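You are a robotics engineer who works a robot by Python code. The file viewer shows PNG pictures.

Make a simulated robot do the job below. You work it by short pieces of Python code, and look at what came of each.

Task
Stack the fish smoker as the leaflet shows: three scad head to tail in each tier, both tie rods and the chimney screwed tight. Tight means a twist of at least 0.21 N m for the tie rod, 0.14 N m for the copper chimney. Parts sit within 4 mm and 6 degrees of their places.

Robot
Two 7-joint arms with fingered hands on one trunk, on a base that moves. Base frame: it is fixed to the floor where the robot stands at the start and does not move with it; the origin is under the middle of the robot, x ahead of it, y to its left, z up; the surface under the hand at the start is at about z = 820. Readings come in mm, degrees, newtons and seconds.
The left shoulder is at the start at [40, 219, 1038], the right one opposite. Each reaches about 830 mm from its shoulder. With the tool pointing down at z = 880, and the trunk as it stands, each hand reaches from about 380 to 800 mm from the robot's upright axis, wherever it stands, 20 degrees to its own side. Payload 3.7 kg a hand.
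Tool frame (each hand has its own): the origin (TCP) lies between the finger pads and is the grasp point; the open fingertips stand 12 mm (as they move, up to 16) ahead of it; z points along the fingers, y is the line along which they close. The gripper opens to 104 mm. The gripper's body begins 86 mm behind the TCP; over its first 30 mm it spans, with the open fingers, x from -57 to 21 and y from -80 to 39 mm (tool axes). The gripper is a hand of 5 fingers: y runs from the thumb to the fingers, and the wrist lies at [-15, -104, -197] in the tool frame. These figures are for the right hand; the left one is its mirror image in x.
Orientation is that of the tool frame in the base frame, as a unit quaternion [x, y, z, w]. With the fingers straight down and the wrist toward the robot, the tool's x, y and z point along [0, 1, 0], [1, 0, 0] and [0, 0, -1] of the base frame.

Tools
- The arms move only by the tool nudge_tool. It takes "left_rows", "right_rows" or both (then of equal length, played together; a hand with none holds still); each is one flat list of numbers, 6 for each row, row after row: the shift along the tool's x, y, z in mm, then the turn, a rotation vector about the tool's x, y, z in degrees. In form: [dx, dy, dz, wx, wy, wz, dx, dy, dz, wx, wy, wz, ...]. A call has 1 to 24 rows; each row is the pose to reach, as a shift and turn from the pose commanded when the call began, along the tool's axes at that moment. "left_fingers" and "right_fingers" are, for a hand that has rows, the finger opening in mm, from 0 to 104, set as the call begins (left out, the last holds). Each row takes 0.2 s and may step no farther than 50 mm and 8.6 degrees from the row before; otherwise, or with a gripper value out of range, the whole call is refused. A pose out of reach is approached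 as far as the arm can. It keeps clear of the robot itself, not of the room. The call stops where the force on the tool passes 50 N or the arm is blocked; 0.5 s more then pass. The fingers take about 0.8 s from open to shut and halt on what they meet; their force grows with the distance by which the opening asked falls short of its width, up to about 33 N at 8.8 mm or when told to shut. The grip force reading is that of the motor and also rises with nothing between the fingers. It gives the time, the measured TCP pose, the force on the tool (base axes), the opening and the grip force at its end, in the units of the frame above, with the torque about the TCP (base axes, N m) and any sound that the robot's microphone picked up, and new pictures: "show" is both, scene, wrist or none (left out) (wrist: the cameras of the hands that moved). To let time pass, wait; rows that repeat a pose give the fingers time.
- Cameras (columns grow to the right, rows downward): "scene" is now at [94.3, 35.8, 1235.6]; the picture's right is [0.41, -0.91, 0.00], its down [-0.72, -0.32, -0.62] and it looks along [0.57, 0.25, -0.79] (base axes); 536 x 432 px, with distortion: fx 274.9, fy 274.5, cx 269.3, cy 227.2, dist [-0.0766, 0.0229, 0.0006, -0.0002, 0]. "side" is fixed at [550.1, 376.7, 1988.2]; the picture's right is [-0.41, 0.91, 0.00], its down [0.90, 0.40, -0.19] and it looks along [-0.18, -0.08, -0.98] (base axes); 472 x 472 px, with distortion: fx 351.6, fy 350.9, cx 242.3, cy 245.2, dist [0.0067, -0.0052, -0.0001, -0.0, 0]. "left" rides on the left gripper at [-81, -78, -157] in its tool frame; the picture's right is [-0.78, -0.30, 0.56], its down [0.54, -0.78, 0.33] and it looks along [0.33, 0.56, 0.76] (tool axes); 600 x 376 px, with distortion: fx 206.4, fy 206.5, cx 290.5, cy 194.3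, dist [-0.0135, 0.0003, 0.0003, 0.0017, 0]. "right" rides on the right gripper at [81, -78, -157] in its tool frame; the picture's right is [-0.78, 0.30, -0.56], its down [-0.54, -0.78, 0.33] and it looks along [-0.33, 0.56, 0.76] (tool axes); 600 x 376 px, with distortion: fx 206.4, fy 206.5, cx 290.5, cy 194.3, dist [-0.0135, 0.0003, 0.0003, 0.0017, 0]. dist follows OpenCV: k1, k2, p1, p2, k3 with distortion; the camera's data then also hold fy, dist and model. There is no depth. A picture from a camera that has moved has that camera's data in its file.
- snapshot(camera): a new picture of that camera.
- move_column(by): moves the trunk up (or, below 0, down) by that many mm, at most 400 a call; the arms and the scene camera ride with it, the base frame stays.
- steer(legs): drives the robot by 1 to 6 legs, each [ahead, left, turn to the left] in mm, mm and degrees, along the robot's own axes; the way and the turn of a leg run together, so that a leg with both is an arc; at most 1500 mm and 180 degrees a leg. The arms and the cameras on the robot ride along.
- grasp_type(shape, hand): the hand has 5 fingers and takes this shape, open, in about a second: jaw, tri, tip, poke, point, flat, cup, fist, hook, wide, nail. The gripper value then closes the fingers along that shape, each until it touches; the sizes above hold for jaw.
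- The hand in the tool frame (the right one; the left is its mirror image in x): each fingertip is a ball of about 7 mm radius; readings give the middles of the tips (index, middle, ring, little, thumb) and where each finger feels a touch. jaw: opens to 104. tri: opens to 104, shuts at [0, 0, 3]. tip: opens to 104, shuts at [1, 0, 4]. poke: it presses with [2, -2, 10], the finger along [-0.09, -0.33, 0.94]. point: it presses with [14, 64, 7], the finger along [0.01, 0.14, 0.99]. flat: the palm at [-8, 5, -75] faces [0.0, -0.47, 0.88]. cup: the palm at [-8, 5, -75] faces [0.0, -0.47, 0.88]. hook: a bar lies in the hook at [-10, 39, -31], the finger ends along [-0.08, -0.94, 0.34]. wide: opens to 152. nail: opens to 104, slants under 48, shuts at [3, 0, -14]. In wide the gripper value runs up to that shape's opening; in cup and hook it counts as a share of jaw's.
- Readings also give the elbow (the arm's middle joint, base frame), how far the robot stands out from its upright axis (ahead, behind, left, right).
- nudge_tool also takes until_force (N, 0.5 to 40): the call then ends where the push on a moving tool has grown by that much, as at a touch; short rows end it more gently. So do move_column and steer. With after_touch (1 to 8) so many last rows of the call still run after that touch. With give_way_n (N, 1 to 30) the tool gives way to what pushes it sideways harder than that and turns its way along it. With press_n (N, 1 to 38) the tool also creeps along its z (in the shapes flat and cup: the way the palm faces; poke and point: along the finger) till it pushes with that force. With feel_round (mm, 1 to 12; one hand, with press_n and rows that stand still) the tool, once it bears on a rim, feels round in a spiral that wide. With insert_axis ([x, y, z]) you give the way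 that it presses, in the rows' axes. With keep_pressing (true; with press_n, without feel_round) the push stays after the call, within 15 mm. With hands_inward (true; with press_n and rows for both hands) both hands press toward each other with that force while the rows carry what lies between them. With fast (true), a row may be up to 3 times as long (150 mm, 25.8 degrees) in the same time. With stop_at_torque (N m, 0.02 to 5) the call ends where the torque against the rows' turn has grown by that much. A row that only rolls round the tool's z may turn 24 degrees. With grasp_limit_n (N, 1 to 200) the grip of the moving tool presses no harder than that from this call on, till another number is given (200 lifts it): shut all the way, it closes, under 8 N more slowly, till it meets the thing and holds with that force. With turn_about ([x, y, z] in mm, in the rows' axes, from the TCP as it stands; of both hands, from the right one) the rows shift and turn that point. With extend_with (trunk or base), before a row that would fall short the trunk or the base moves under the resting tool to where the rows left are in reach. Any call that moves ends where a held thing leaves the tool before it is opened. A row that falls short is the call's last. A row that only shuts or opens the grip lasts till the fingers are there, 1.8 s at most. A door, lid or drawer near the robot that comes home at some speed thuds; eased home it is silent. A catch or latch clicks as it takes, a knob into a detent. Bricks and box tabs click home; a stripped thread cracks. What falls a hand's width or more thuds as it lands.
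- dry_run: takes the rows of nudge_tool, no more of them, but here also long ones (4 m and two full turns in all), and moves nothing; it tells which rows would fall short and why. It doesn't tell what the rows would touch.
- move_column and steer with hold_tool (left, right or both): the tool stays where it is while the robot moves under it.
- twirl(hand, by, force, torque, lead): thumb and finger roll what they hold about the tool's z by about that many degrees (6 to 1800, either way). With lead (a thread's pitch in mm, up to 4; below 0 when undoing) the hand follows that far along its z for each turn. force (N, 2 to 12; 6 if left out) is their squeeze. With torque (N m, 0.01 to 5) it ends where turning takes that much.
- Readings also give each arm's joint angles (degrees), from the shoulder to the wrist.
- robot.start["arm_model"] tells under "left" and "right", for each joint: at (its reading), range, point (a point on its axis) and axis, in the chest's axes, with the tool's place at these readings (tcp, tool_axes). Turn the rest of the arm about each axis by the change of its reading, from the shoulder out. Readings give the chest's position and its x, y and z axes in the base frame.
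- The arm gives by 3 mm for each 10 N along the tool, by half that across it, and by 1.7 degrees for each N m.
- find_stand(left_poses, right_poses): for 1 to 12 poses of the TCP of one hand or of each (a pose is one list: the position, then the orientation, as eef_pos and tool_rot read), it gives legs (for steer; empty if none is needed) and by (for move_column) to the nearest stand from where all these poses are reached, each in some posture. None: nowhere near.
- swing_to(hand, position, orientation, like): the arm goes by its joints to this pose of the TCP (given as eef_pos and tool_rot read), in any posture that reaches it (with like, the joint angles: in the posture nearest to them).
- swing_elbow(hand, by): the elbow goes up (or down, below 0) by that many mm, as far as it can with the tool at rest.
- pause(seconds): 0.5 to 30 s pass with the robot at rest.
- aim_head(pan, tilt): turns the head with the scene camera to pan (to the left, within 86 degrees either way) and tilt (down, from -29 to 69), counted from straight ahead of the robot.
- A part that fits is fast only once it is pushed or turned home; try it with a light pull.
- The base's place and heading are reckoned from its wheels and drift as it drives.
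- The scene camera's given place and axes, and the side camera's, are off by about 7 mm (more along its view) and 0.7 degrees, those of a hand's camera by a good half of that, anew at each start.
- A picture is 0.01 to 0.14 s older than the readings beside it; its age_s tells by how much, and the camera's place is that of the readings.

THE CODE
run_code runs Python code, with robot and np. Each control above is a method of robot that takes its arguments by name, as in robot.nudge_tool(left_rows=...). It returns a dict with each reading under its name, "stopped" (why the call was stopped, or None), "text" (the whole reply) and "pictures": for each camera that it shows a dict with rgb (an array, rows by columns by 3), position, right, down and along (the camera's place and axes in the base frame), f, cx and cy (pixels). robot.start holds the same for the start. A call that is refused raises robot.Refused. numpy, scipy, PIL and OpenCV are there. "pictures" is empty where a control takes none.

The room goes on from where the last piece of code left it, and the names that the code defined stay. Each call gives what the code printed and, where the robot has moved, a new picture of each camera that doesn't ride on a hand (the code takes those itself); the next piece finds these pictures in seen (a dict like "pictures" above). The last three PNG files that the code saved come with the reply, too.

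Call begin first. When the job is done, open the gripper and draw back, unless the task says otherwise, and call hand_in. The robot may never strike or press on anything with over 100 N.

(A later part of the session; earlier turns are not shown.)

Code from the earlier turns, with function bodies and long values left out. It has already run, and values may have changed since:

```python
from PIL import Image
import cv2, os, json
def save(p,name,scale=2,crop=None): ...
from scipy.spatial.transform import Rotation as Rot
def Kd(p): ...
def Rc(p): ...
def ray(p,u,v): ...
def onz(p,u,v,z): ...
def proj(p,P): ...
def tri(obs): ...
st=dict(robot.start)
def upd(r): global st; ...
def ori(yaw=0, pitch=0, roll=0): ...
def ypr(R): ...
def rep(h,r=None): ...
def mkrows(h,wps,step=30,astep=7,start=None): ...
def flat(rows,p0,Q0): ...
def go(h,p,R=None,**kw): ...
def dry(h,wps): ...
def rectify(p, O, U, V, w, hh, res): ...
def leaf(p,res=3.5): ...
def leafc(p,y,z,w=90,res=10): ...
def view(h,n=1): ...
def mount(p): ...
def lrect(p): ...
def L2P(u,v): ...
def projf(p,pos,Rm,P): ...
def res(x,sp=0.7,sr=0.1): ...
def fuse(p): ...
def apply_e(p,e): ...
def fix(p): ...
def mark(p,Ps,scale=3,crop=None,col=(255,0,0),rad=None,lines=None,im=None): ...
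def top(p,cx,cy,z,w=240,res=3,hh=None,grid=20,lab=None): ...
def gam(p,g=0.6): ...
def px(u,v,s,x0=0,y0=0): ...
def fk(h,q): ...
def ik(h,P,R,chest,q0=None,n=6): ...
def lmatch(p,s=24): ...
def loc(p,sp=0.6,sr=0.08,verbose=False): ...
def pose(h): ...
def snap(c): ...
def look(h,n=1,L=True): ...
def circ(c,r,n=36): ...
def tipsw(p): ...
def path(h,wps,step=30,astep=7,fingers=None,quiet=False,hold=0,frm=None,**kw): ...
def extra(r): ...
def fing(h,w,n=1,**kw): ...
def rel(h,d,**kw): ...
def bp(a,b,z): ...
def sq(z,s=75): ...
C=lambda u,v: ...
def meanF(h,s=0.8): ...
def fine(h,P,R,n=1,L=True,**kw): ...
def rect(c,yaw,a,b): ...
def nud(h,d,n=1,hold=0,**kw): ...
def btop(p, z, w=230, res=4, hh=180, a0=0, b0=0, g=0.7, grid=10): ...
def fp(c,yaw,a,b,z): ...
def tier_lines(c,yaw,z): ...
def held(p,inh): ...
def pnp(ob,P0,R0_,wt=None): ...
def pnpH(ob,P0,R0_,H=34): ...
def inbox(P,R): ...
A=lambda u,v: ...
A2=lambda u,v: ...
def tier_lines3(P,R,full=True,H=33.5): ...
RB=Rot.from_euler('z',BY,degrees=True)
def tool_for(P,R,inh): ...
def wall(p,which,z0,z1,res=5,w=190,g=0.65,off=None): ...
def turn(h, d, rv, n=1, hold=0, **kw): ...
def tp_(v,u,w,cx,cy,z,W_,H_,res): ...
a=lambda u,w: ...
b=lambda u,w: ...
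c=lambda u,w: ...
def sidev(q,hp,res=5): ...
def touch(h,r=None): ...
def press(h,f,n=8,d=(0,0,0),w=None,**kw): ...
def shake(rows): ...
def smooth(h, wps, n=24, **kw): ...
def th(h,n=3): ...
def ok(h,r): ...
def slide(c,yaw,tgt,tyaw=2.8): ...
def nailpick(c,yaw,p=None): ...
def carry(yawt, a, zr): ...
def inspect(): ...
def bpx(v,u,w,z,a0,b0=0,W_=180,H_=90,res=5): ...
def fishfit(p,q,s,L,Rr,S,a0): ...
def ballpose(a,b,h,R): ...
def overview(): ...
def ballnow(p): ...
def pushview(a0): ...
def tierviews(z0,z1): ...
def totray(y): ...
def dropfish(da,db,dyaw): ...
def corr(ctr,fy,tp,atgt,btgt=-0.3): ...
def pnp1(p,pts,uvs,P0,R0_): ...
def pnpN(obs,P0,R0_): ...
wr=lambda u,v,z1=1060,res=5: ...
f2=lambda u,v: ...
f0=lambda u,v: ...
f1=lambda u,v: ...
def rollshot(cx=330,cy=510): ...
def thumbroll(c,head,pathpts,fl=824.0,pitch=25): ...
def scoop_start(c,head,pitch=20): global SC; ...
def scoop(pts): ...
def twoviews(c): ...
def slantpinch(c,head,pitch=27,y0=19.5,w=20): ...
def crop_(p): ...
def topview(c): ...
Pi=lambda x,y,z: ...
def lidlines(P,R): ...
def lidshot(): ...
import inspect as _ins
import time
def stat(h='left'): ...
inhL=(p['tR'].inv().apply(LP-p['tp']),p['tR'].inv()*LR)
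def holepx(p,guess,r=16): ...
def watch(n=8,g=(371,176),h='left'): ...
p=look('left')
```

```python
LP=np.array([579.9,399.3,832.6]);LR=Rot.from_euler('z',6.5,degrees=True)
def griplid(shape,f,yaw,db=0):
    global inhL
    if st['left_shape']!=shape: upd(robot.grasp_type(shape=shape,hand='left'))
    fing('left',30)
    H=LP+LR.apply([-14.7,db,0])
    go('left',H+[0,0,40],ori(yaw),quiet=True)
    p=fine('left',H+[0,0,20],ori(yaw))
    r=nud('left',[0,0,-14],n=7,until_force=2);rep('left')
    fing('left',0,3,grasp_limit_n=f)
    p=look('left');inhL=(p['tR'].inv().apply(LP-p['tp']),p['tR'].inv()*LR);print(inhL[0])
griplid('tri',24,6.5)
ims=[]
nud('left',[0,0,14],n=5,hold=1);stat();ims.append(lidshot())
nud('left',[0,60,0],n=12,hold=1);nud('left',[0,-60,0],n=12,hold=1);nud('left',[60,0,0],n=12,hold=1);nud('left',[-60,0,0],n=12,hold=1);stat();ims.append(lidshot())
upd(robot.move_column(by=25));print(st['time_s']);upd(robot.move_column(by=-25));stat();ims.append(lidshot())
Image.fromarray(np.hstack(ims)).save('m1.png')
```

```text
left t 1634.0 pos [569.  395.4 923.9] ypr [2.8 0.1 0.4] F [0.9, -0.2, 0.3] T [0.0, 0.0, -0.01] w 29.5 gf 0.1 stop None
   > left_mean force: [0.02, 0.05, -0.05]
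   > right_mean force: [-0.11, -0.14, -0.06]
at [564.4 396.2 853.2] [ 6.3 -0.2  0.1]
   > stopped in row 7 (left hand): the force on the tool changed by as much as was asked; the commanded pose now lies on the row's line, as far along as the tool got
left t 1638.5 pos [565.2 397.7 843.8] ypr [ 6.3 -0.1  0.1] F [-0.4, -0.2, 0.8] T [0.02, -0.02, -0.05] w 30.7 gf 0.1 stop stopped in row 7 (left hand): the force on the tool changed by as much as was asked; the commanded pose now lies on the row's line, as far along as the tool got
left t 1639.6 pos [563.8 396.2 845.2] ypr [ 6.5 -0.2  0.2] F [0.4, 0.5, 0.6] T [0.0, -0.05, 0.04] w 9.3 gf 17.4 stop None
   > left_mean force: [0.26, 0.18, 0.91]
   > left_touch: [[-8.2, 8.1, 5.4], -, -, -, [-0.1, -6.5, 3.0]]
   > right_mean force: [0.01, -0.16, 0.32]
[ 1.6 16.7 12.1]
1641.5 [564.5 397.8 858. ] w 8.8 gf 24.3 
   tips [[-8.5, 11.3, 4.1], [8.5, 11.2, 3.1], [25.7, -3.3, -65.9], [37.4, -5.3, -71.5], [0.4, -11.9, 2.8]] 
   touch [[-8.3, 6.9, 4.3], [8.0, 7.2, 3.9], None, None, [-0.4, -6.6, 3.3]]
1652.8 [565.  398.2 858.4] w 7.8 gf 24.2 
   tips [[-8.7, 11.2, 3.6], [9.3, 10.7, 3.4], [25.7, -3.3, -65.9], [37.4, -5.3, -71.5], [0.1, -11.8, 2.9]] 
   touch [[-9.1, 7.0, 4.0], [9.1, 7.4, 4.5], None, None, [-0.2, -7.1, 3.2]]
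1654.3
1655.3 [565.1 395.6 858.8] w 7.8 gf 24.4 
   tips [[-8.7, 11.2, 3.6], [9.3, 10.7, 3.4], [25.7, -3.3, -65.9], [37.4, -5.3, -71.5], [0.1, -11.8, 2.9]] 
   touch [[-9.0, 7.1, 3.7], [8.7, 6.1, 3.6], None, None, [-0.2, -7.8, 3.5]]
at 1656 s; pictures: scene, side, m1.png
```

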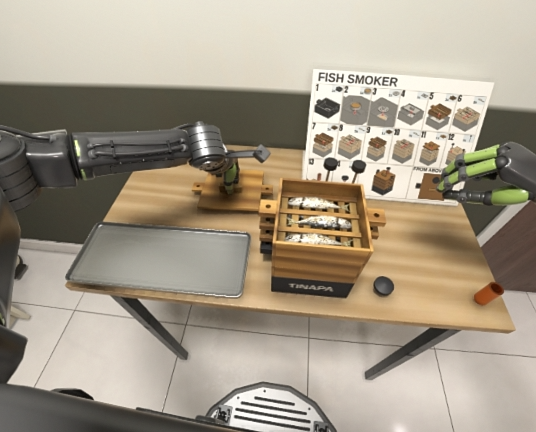

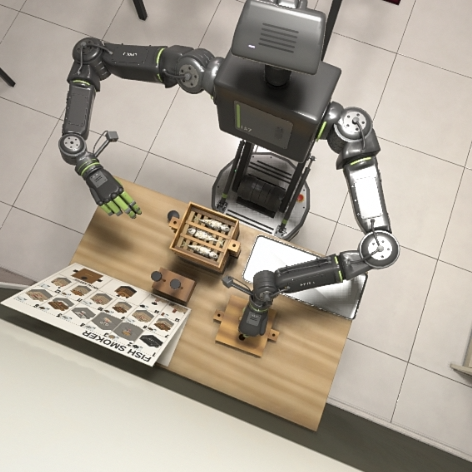

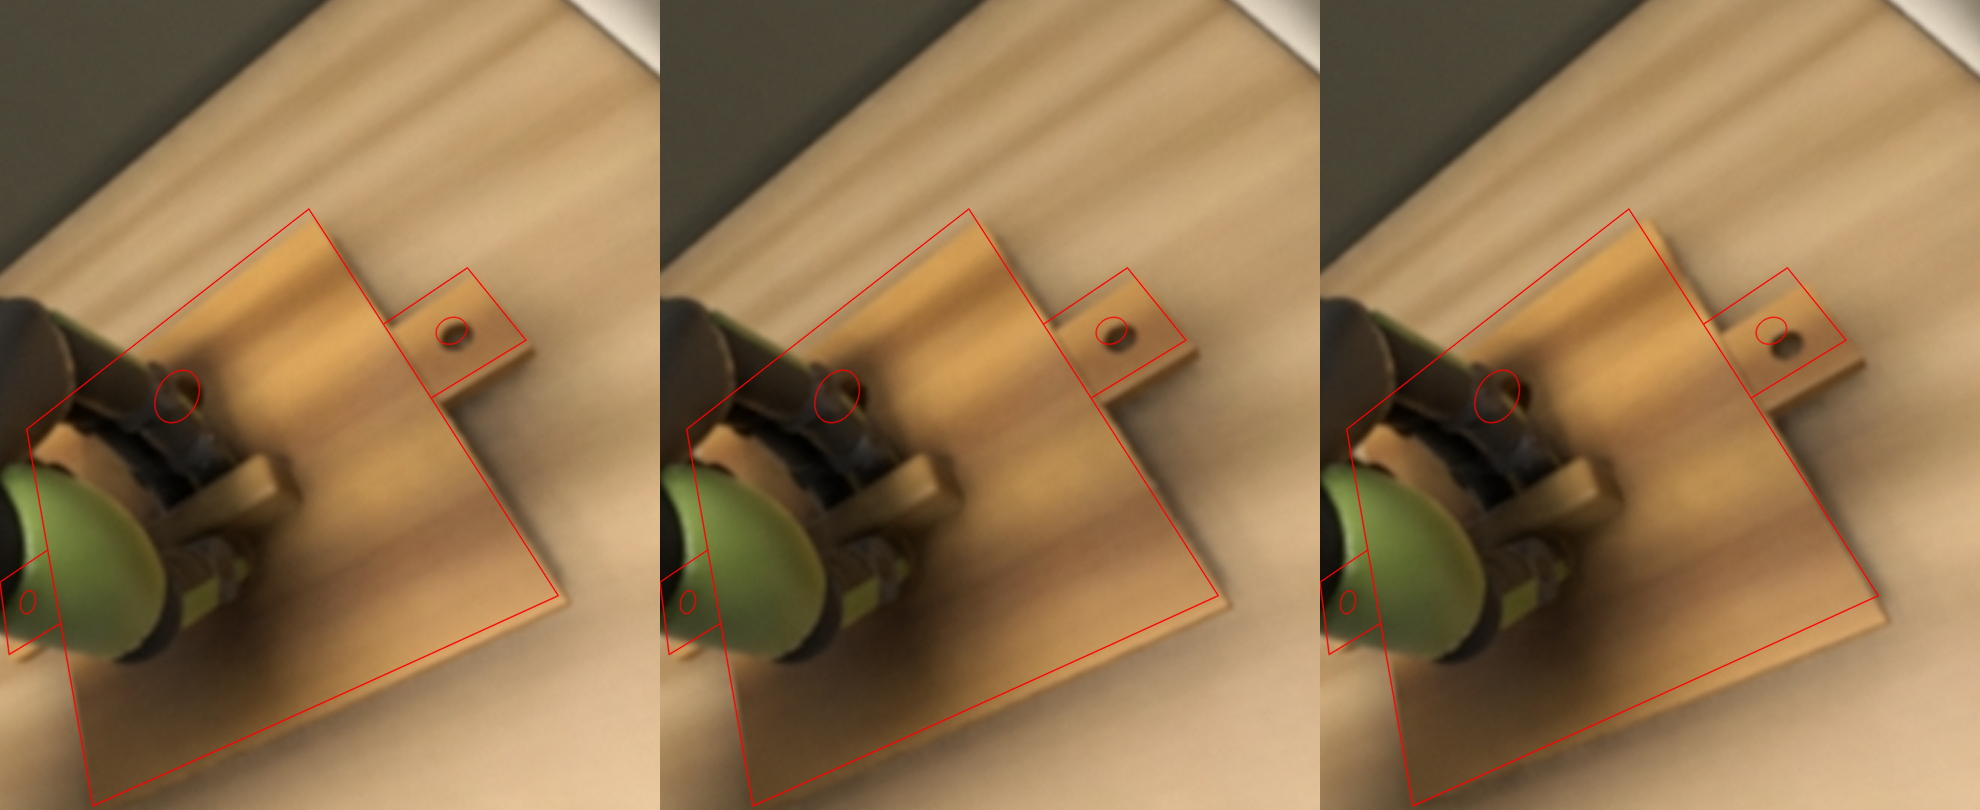

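```python
ims=[lidshot()]
for k in range(2):
    nud('left',[0,0,25],n=5,hold=1);nud('left',[0,0,-25],n=5,hold=1)
    nud('left',[70,70,0],n=20,hold=1);nud('left',[-70,-70,0],n=20,hold=1);stat();ims.append(lidshot())
Image.fromarray(np.hstack(ims)).save('m1.png')
```

```text
1668.4 [564.5 397.7 857.1] w 7.9 gf 24.0 
   tips [[-9.1, 10.2, 4.0], [8.3, 10.1, 2.7], [25.7, -3.3, -65.9], [37.4, -5.3, -71.5], [-1.1, -13.5, 2.9]] 
   touch [[-9.9, 5.6, 3.3], [8.5, 6.6, 2.9], None, None, [-1.6, -8.5, 2.8]]
1680.7 [564.6 396.8 856.8] w 7.7 gf 24.6 
   tips [[-9.8, 11.0, 3.2], [8.3, 10.1, 2.7], [25.7, -3.3, -65.9], [37.4, -5.3, -71.5], [-0.7, -11.9, 2.8]] 
   touch [[-10.0, 5.7, 3.4], [8.1, 5.7, 2.4], None, None, [-1.0, -7.9, 3.0]]
at 1681 s; pictures: scene, side, m1.png
```

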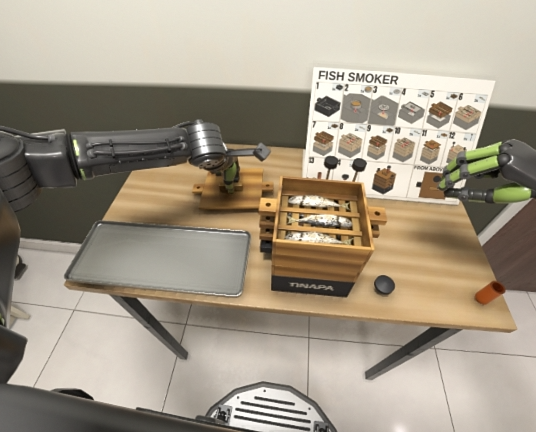

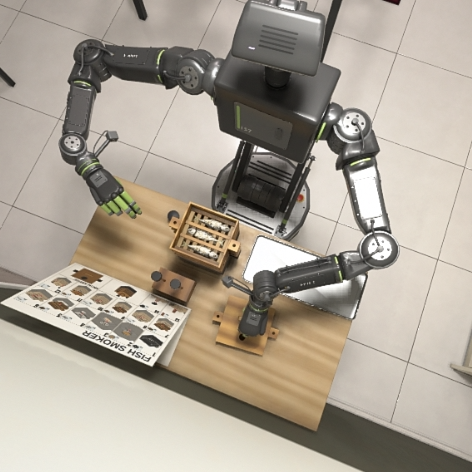

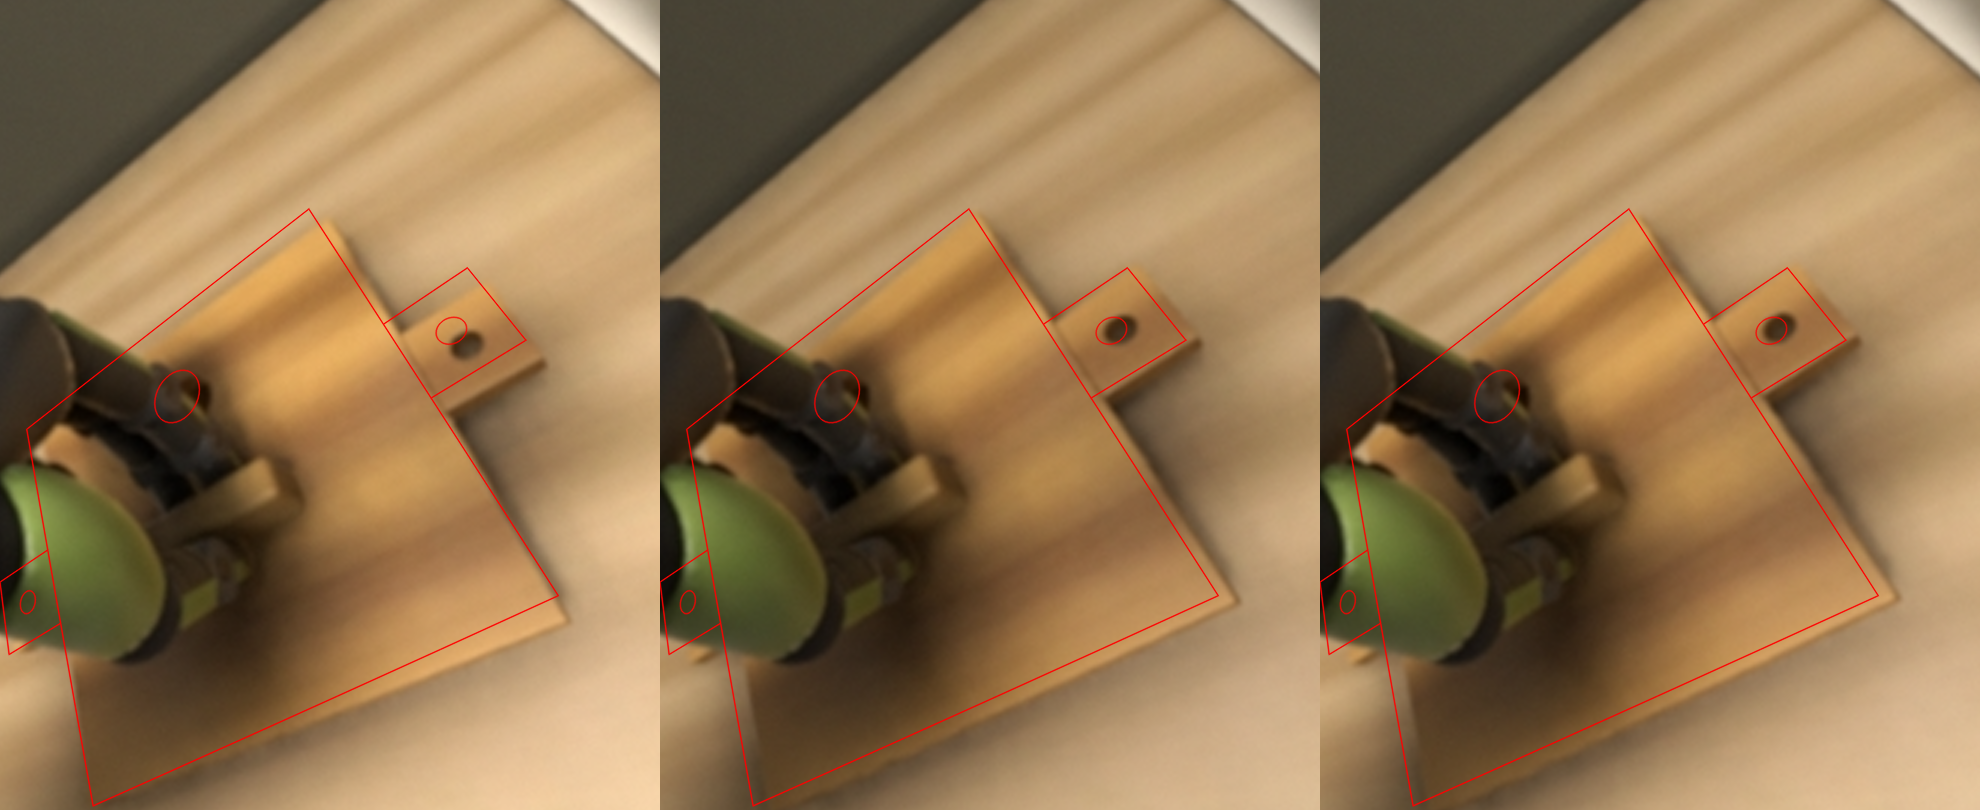

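```python
Pt,Rt=tool_for(bp(-0.8,-0.3,1032),RB,inhL);print(Pt,ypr(Rt))
dry('left',[((564.6,396.8,1046),ori(6.5)),(Pt,Rt),(Pt-[0,0,30],Rt)])
ims=[lidshot()]
nud('left',[0,0,55],n=12,hold=1);stat();ims.append(lidshot())
Image.fromarray(np.hstack(ims)).save('m1.png')
```

```text
[ 372.9  181.  1044.2] [ 2.6 -0.1  0.2]
every row is in reach
left fingertips at the last pose, as now bent (base frame): [[385.0, 166.0, 1011.0], [384.0, 184.0, 1012.0], [369.0, 200.0, 1081.0], [367.0, 212.0, 1086.0], [362.0, 174.0, 1012.0]]
1684.5 [563.9 396.9 913.1] w 7.5 gf 23.7 
   tips [[-9.4, 11.4, 3.9], [8.3, 10.1, 2.7], [25.7, -3.3, -65.9], [37.4, -5.3, -71.5], [-0.7, -11.9, 2.8]] 
   touch [[-9.8, 6.7, 2.6], [7.1, 5.6, 2.2], None, None, [-1.0, -8.1, 3.3]]
at 1685 s; pictures: scene, side, m1.png
```

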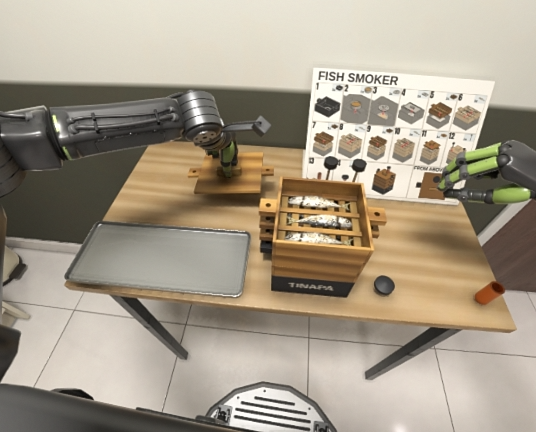

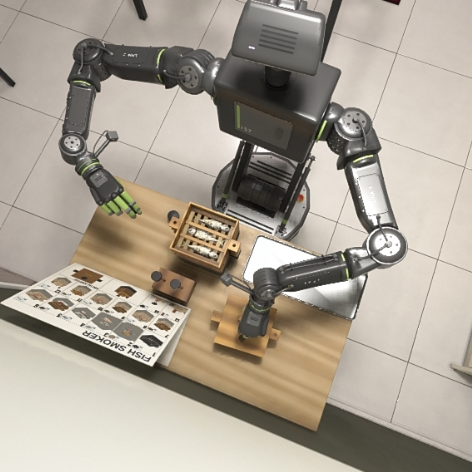

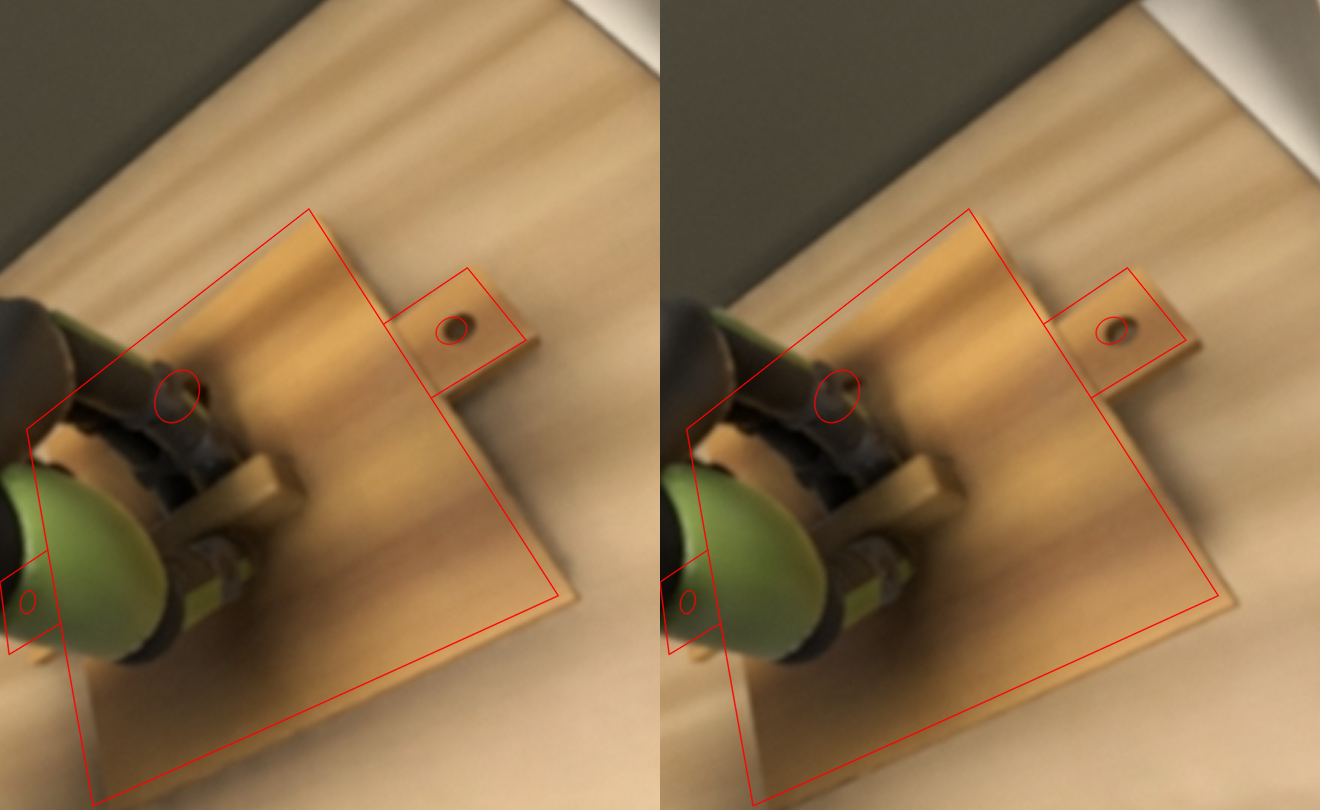

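```python
p=look('left');s=loc(fix(snap('scene')),3,0.3);P,R=held(p,inhL)
a=mark(s,[],scale=8,crop=(175,130,295,215),lines=lidlines(P,R))
b=mark(p,[],scale=3,crop=(220,60,440,370),lines=lidlines(P,R))
Image.fromarray(a).save('m1.png');Image.fromarray(b).save('m2.png')
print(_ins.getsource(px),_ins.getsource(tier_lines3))
```

```text
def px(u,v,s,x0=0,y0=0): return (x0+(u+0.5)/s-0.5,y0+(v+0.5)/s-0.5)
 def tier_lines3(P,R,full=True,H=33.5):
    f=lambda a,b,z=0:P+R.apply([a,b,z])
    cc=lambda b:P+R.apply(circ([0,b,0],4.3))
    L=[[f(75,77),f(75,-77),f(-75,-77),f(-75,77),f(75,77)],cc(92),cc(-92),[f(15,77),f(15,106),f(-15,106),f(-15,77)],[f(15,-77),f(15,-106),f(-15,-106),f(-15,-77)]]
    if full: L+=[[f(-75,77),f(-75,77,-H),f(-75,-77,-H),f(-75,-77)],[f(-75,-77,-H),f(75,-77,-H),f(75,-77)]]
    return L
at 1686 s; pictures: scene, side, m1.png, m2.png
```

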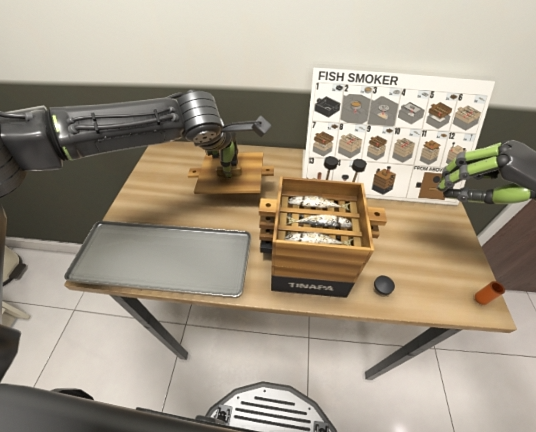

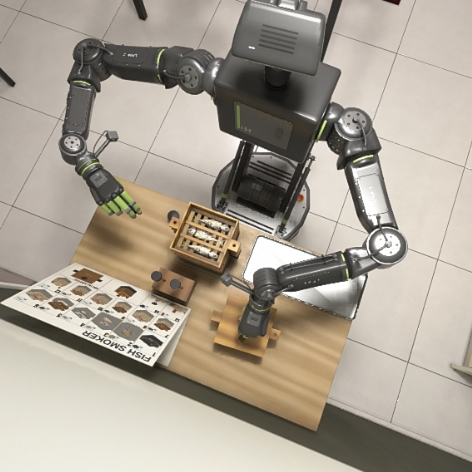

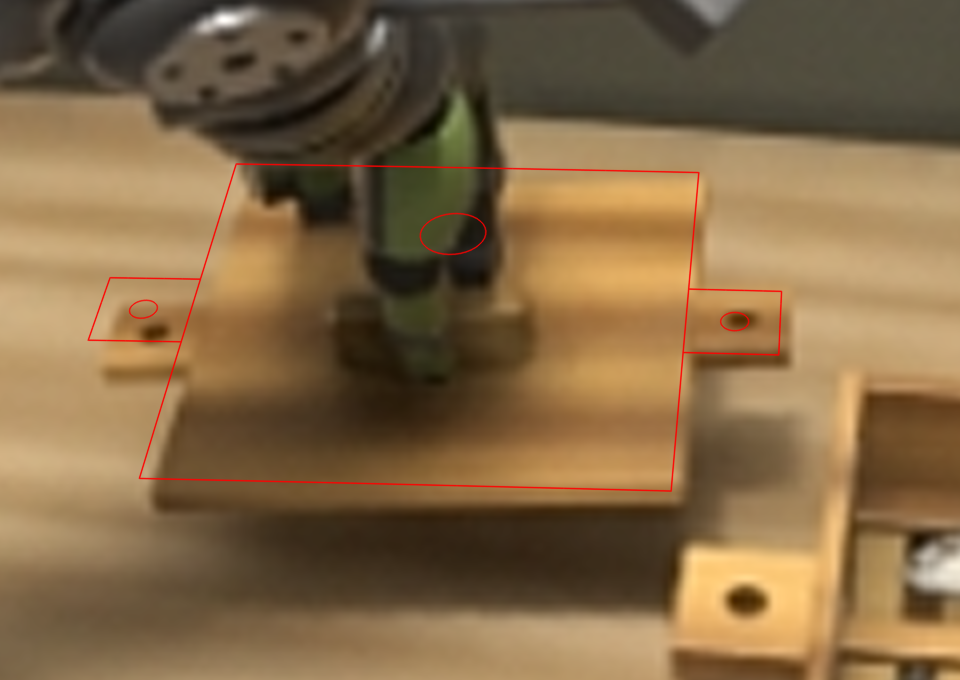

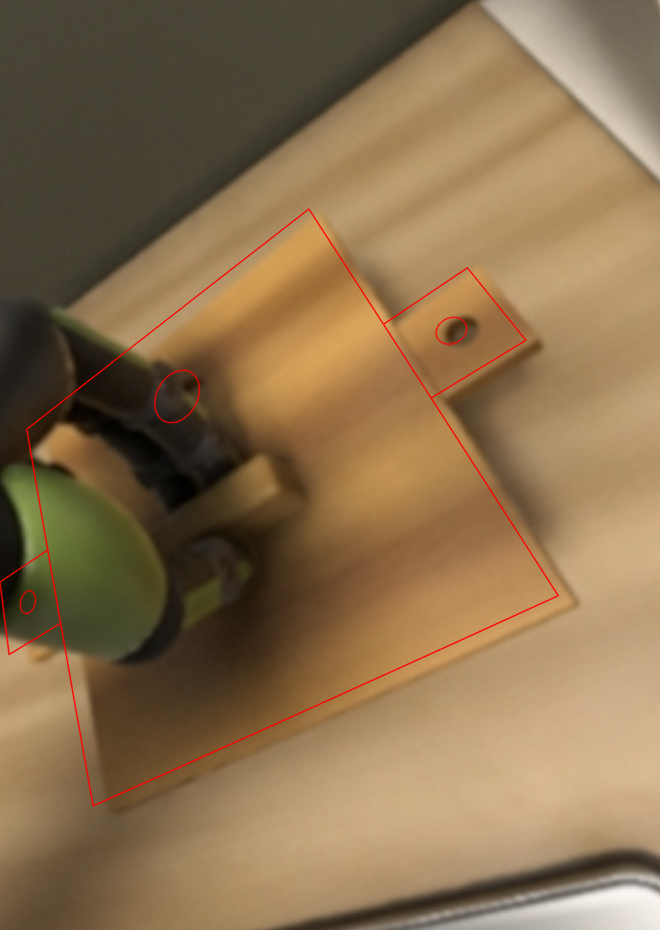

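```python
obs=[(p,(0,-92,0),px(459,330,3,220,60)),(p,(75,-77,0),px(319,211,3,220,60)),(p,(-75,-77,0),px(578,602,3,220,60)),(p,(-75,77,0),px(115,808,3,220,60)),(p,(-15,-106,0),px(540,339,3,220,60)),(s,(0,92,0),px(153,331,8,175,130)),(s,(0,-92,0),px(741,320,8,175,130))]
P2,R2,e=pnpN(obs,P,R);print(P2-P,inbox(P2,R2),e)
inhL0=inhL;inhL=(p['tR'].inv().apply(P2-p['tp']),p['tR'].inv()*R2);print(inhL[0])
ims=[]
h0=holepx(p,(372,170))
r=nud('left',[0,0,68],n=14,hold=1);stat();ims.append(lidshot())
h1=holepx(look('left',L=False),(372,170));print(h0,h1)
if np.linalg.norm(h1-h0)<5:
    r=nud('left',[0,0,68],n=14,hold=1);stat();ims.append(lidshot())
Image.fromarray(np.hstack(ims)).save('m1.png')
```

```text
[-2.6 -3.  -3.5] (array([197.8, 204.6, 897.6]), array([ 3.7,  0.7, -2.9])) 1.2701508942142823
[-1.1 13.8 15.6]
1688.7 [564.4 396.4 981.3] w 7.5 gf 23.9 
   tips [[-9.4, 11.4, 3.9], [8.3, 10.1, 2.7], [25.7, -3.3, -65.9], [37.4, -5.3, -71.5], [-0.7, -11.9, 2.8]] 
   touch [[-9.7, 5.7, 2.9], [8.1, 5.7, 2.5], None, None, [-0.9, -8.0, 2.9]]
[372.4 169.4] [373.2 170.1]
1692.7 [ 565.3  396.1 1048.7] w 7.3 gf 23.9 
   tips [[-11.0, 9.8, 4.1], [8.7, 11.3, 4.0], [25.7, -3.3, -65.9], [37.4, -5.3, -71.5], [-0.7, -11.9, 2.8]] 
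   touch [[-11.1, 5.8, 3.9], [8.7, 5.8, 3.6], None, None, [-2.2, -8.2, 2.4]]
at 1693 s; pictures: scene, side, m1.png
```

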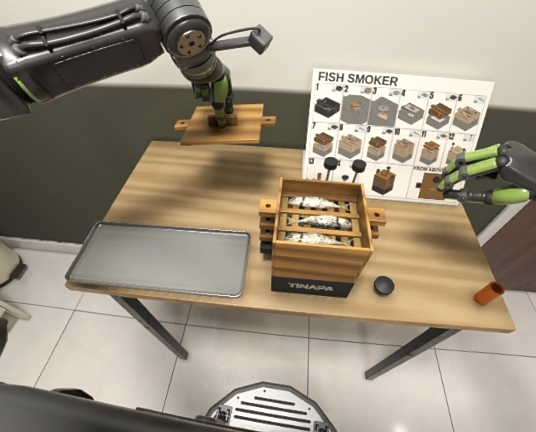

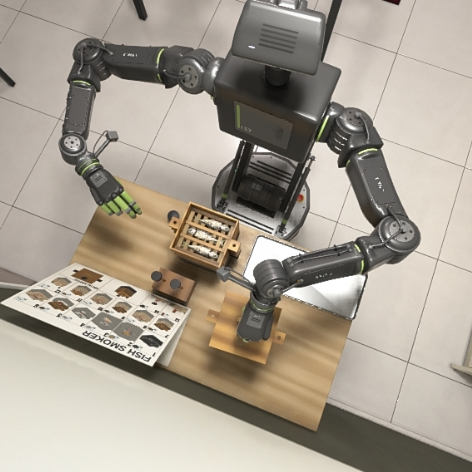

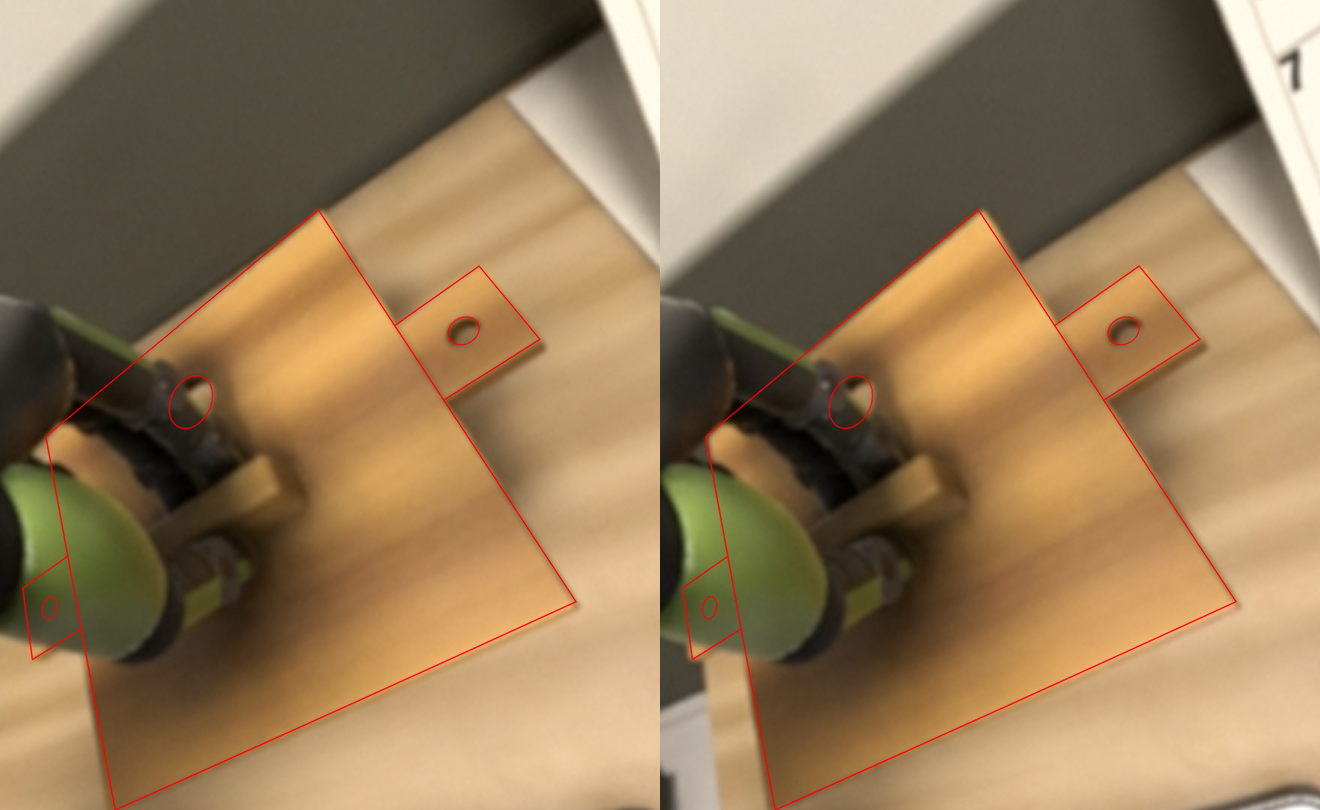

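```python
Pt,Rt=tool_for(bp(-0.8,-0.3,1030),RB,inhL);print(Pt,ypr(Rt))
p0,Q0=pose('left');rv=(Q0.inv()*Rt).as_rotvec();ims=[]
for k in (1,2,3):
    r=go('left',p0+(Pt-p0)*k/3,Q0*Rot.from_rotvec(rv*k/3),step=4.8,hold=1)
    h1=holepx(look('left',L=False),(373,170));print(h1);ims.append(lidshot())
    if r['stopped'] or np.linalg.norm(h1-[373.5,170])>6: break
Image.fromarray(np.hstack(ims)).save('m1.png')
```

```text
[ 375.5  183.  1045.5] [2.6 0.6 3. ]
left t 1697.8 pos [ 500.6  324.5 1048.9] ypr [5.1 0.1 1.2] F [0.2, -0.5, -1.6] T [0.01, 0.05, -0.02] w 7.2 gf 23.9 stop None
   > left_touch: [[-8.6, 7.0, 4.0], [8.3, 6.2, 4.0], -, -, [-0.6, -7.6, 3.4]]
[370.1 167.1]
left t 1703.3 pos [ 439.8  254.3 1044.7] ypr [4.1 0.4 1.9] F [0.4, -0.3, -1.3] T [0.0, 0.02, 0.03] w 7.5 gf 23.7 stop None
   > left_touch: [[-7.9, 7.5, 3.8], [9.1, 6.0, 4.2], -, -, [-0.2, -7.9, 2.9]]
[371.  169.3]
left t 1709.0 pos [ 374.7  184.2 1047. ] ypr [2.7 0.3 3.2] F [0.5, -0.1, -1.7] T [-0.03, 0.01, 0.0] w 7.7 gf 23.3 stop None
   > left_touch: [[-9.9, 7.3, 4.2], [8.8, 6.5, 2.5], -, -, [-2.2, -7.5, 3.3]]
[371.3 168. ]
at 1710 s; pictures: scene, side, m1.png
```

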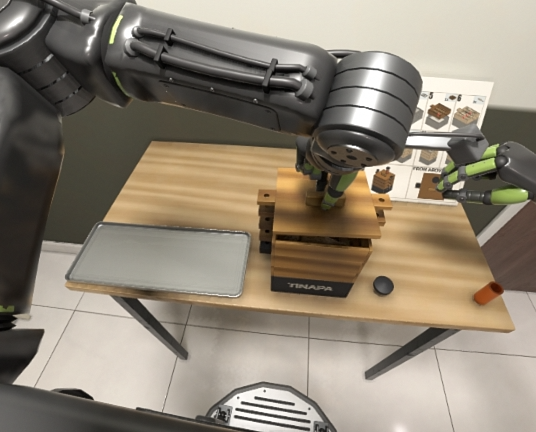

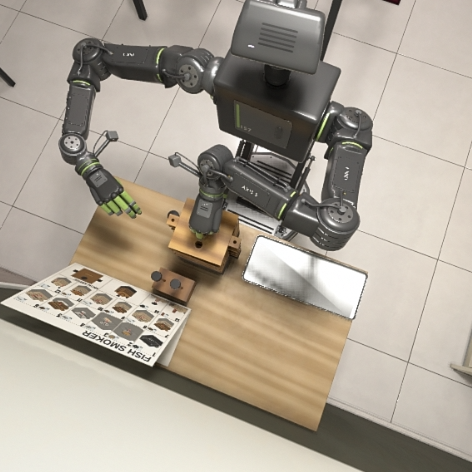

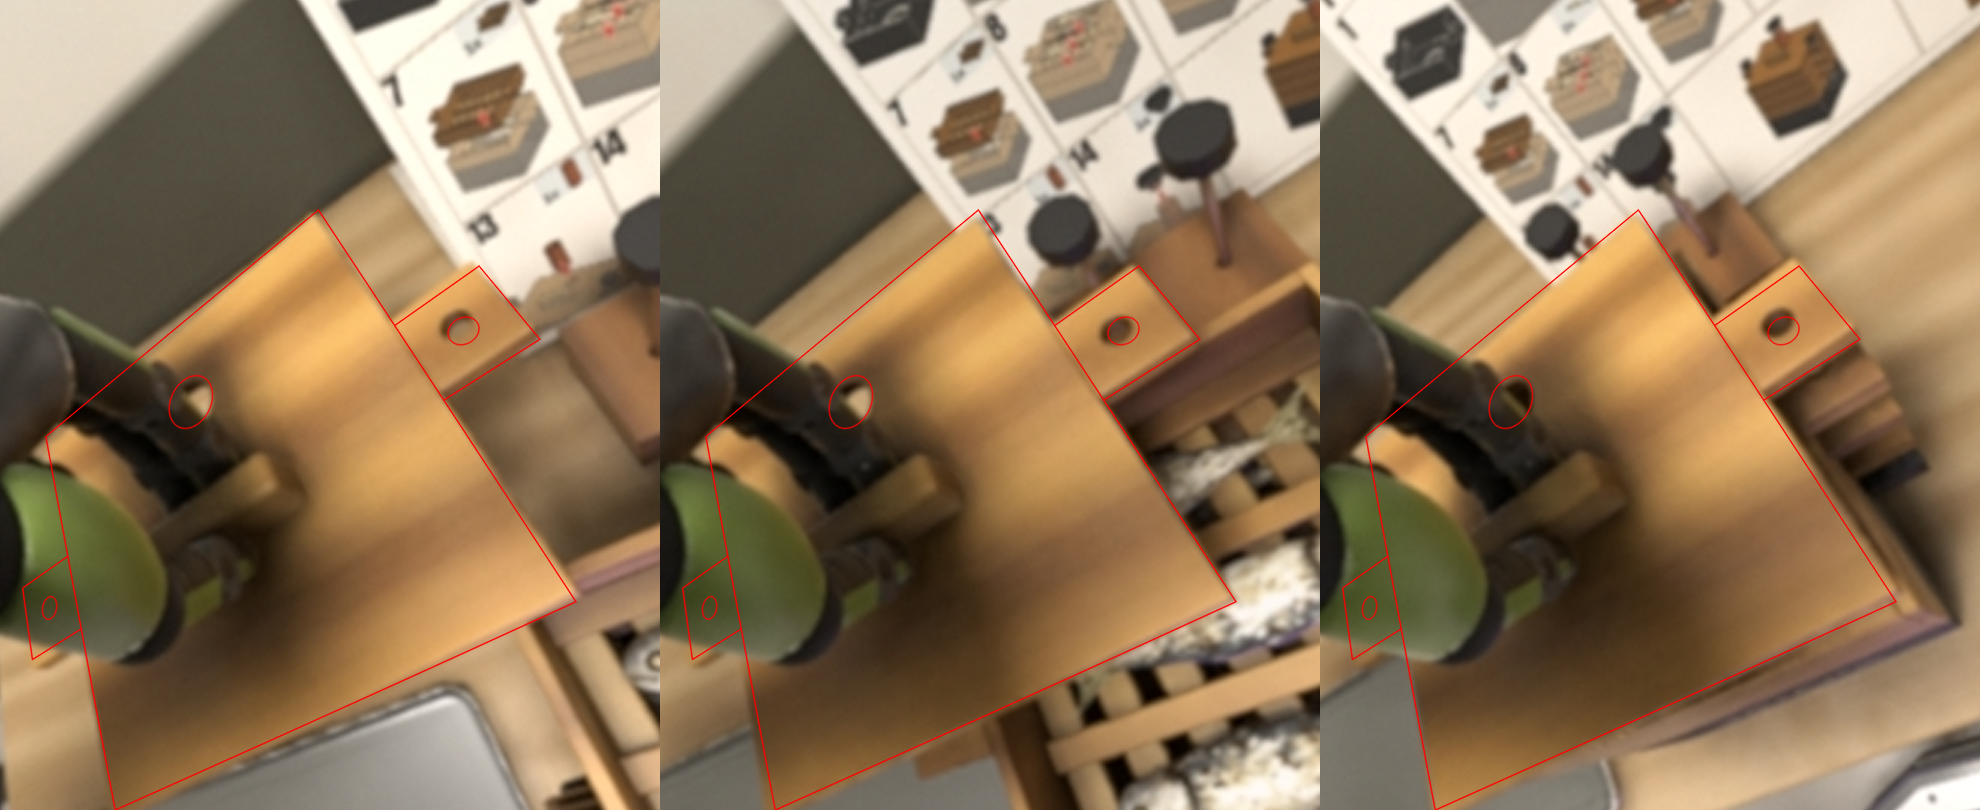

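```python
nud('left',[0,0,-10],n=5,hold=1)
def lidviews(z0=960,z1=1040):
    p=look('left');q=look('right');s=loc(fix(snap('scene')),3,0.3);P,R=held(p,inhL);print(inbox(P,R),inbox(p['tp'],p['tR'])[0],st['left_wrist_force'])
    Image.fromarray(np.vstack([wall(q,'right',z0,z1,res=7,w=190),wall(s,'front',z0,z1,res=7,w=220)[:,15*7:205*7]])).save('m2.png')
    a=mark(q,[],scale=3,crop=(180,60,520,330),lines=lidlines(P,R));Image.fromarray(a).save('m1.png')
    b=mark(s,[],scale=7,crop=(245,160,405,270),lines=lidlines(P,R));Image.fromarray(b).save('m3.png')
    return p,q,s
p,q,s=lidviews()
```

```text
(array([  -1.6,   -0.1, 1021.2]), array([0.2, 0.2, 0.2])) [ -15.6    0.1 1036.8] [0.1, -0.6, -1.8]
at 1712 s; pictures: scene, side, m2.png, m1.png, m3.png
```

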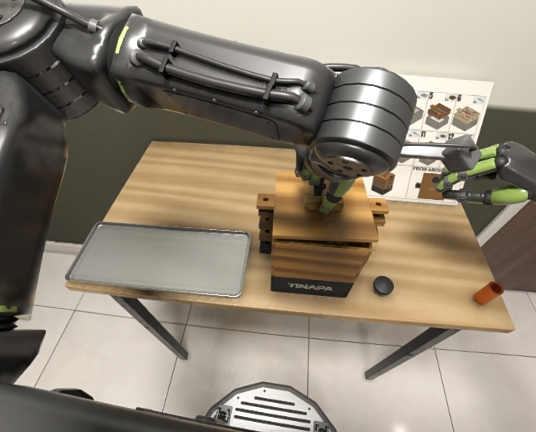

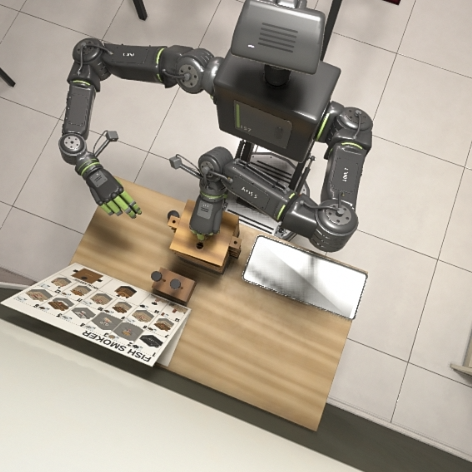

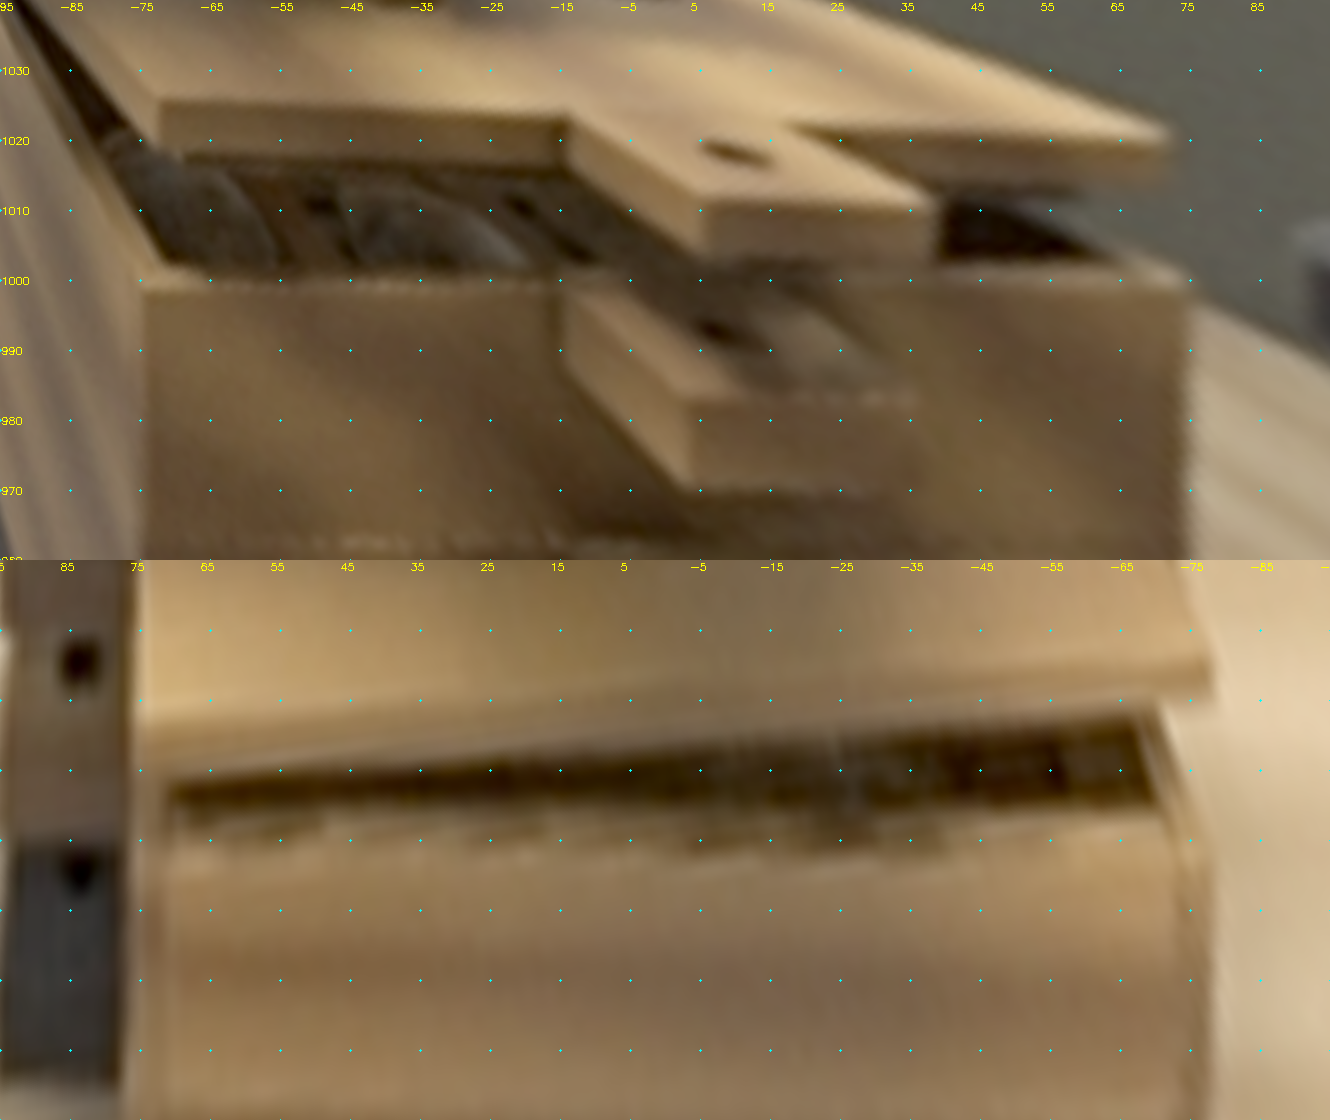

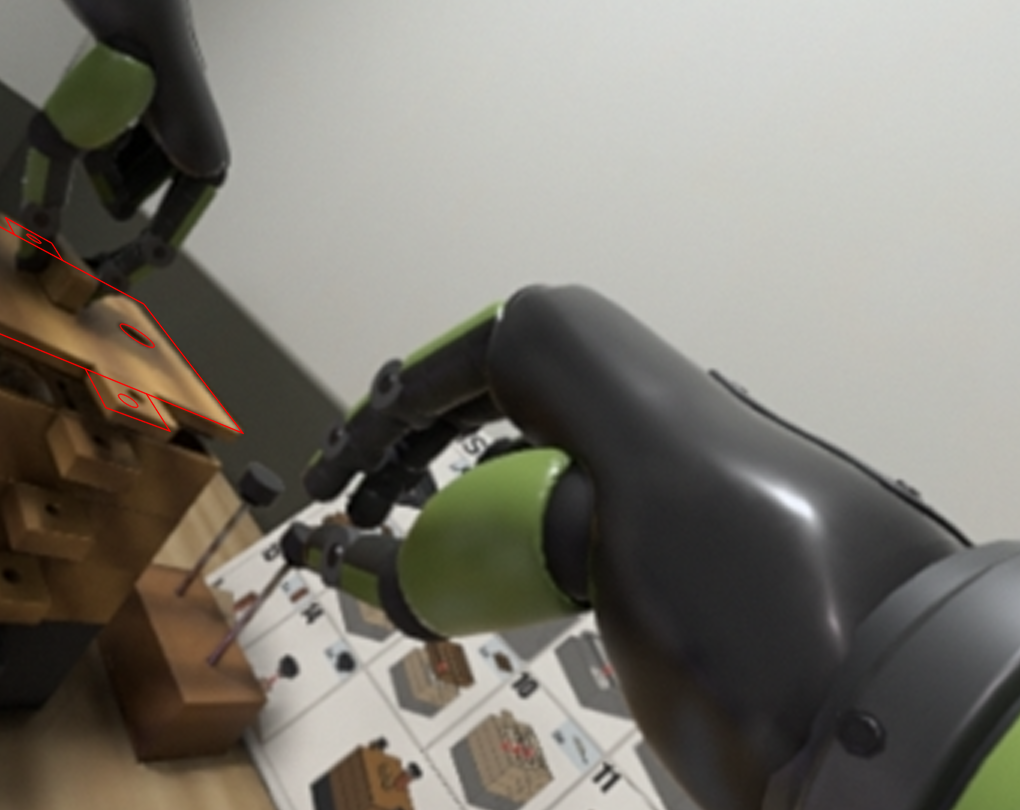

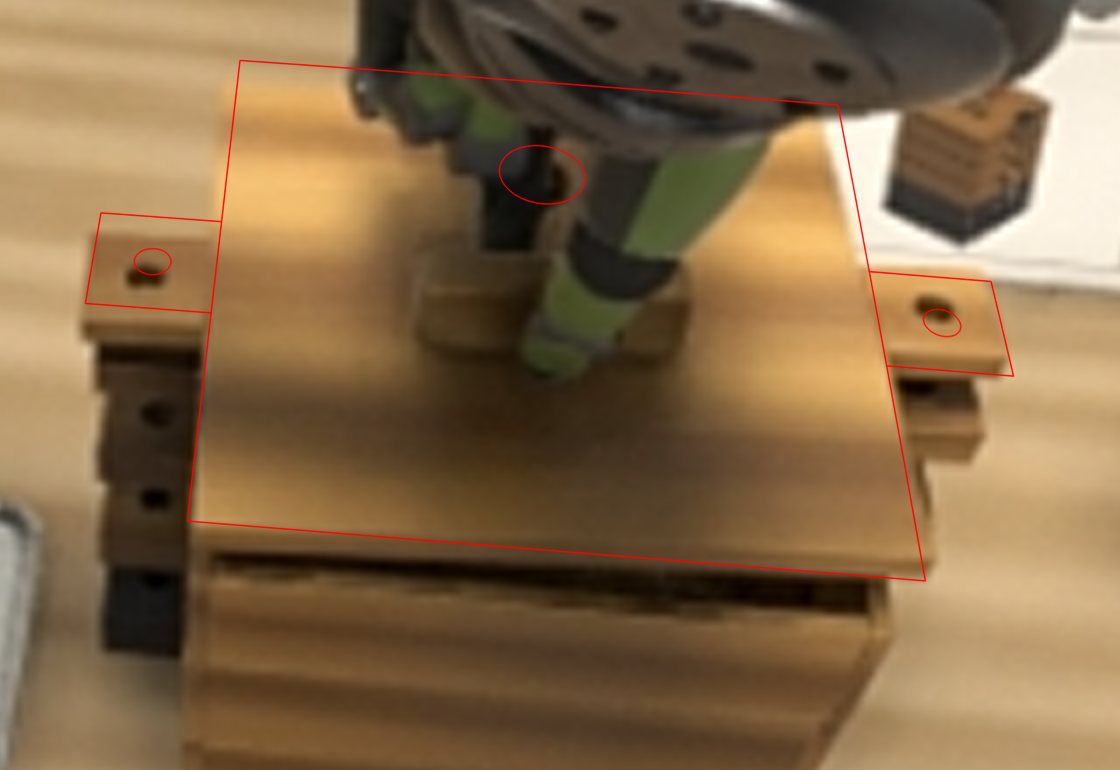

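```python
def wr(u,v,z1=1040): return bp(-95+u/7,-77,z1-v/7)
def wf(u,v,z1=1040): return bp(-74.5,95-u/7,z1-(v-560)/7)
P,R=held(p,inhL)
obs=[(q,(-75,-77,0),proj(q,wr(160,100))[0]),(q,(75,-77,0),proj(q,wr(1172,132))[0]),(q,(0,-92,0),proj(q,wr(735,153))[0]),(q,(-15,-77,0),proj(q,wr(568,117))[0]),
 (s,(0,92,0),px(146,274,7,245,160)),(s,(0,-92,0),px(935,308,7,245,160)),(s,(-75,-77,0),proj(s,wf(1212,657))[0]),(s,(-75,77,0),proj(s,wf(133,722))[0]),(s,(75,77,0),px(222,85,7,245,160))]
P2,R2,e=pnpN(obs,P,R);print(inbox(P2,R2),e)
Image.fromarray(np.hstack([mark(p,[],scale=3,crop=(220,60,440,350),lines=lidlines(P2,R2)),mark(p,[],scale=3,crop=(220,60,440,350),lines=tier_lines3(bp(-0.8,-0.3,997.5),RB))])).save('m1.png')
Image.fromarray(mark(s,[],scale=7,crop=(245,160,405,270),lines=tier_lines3(bp(-0.8,-0.3,997.5),RB))).save('m2.png')
Image.fromarray(mark(q,[],scale=5,crop=(100,110,280,270),lines=tier_lines3(bp(-0.8,-0.3,997.5),RB)+lidlines(P2,R2))).save('m3.png')
print(inbox(q['position'],RB)[0])
```

```text
(array([  -1.4,    1.5, 1021. ]), array([ 2.2,  2.7, -1.1])) 0.7908141680229619
[-133.5 -300.9 1105.7]
at 1712 s; pictures: m1.png, m2.png, m3.png
```

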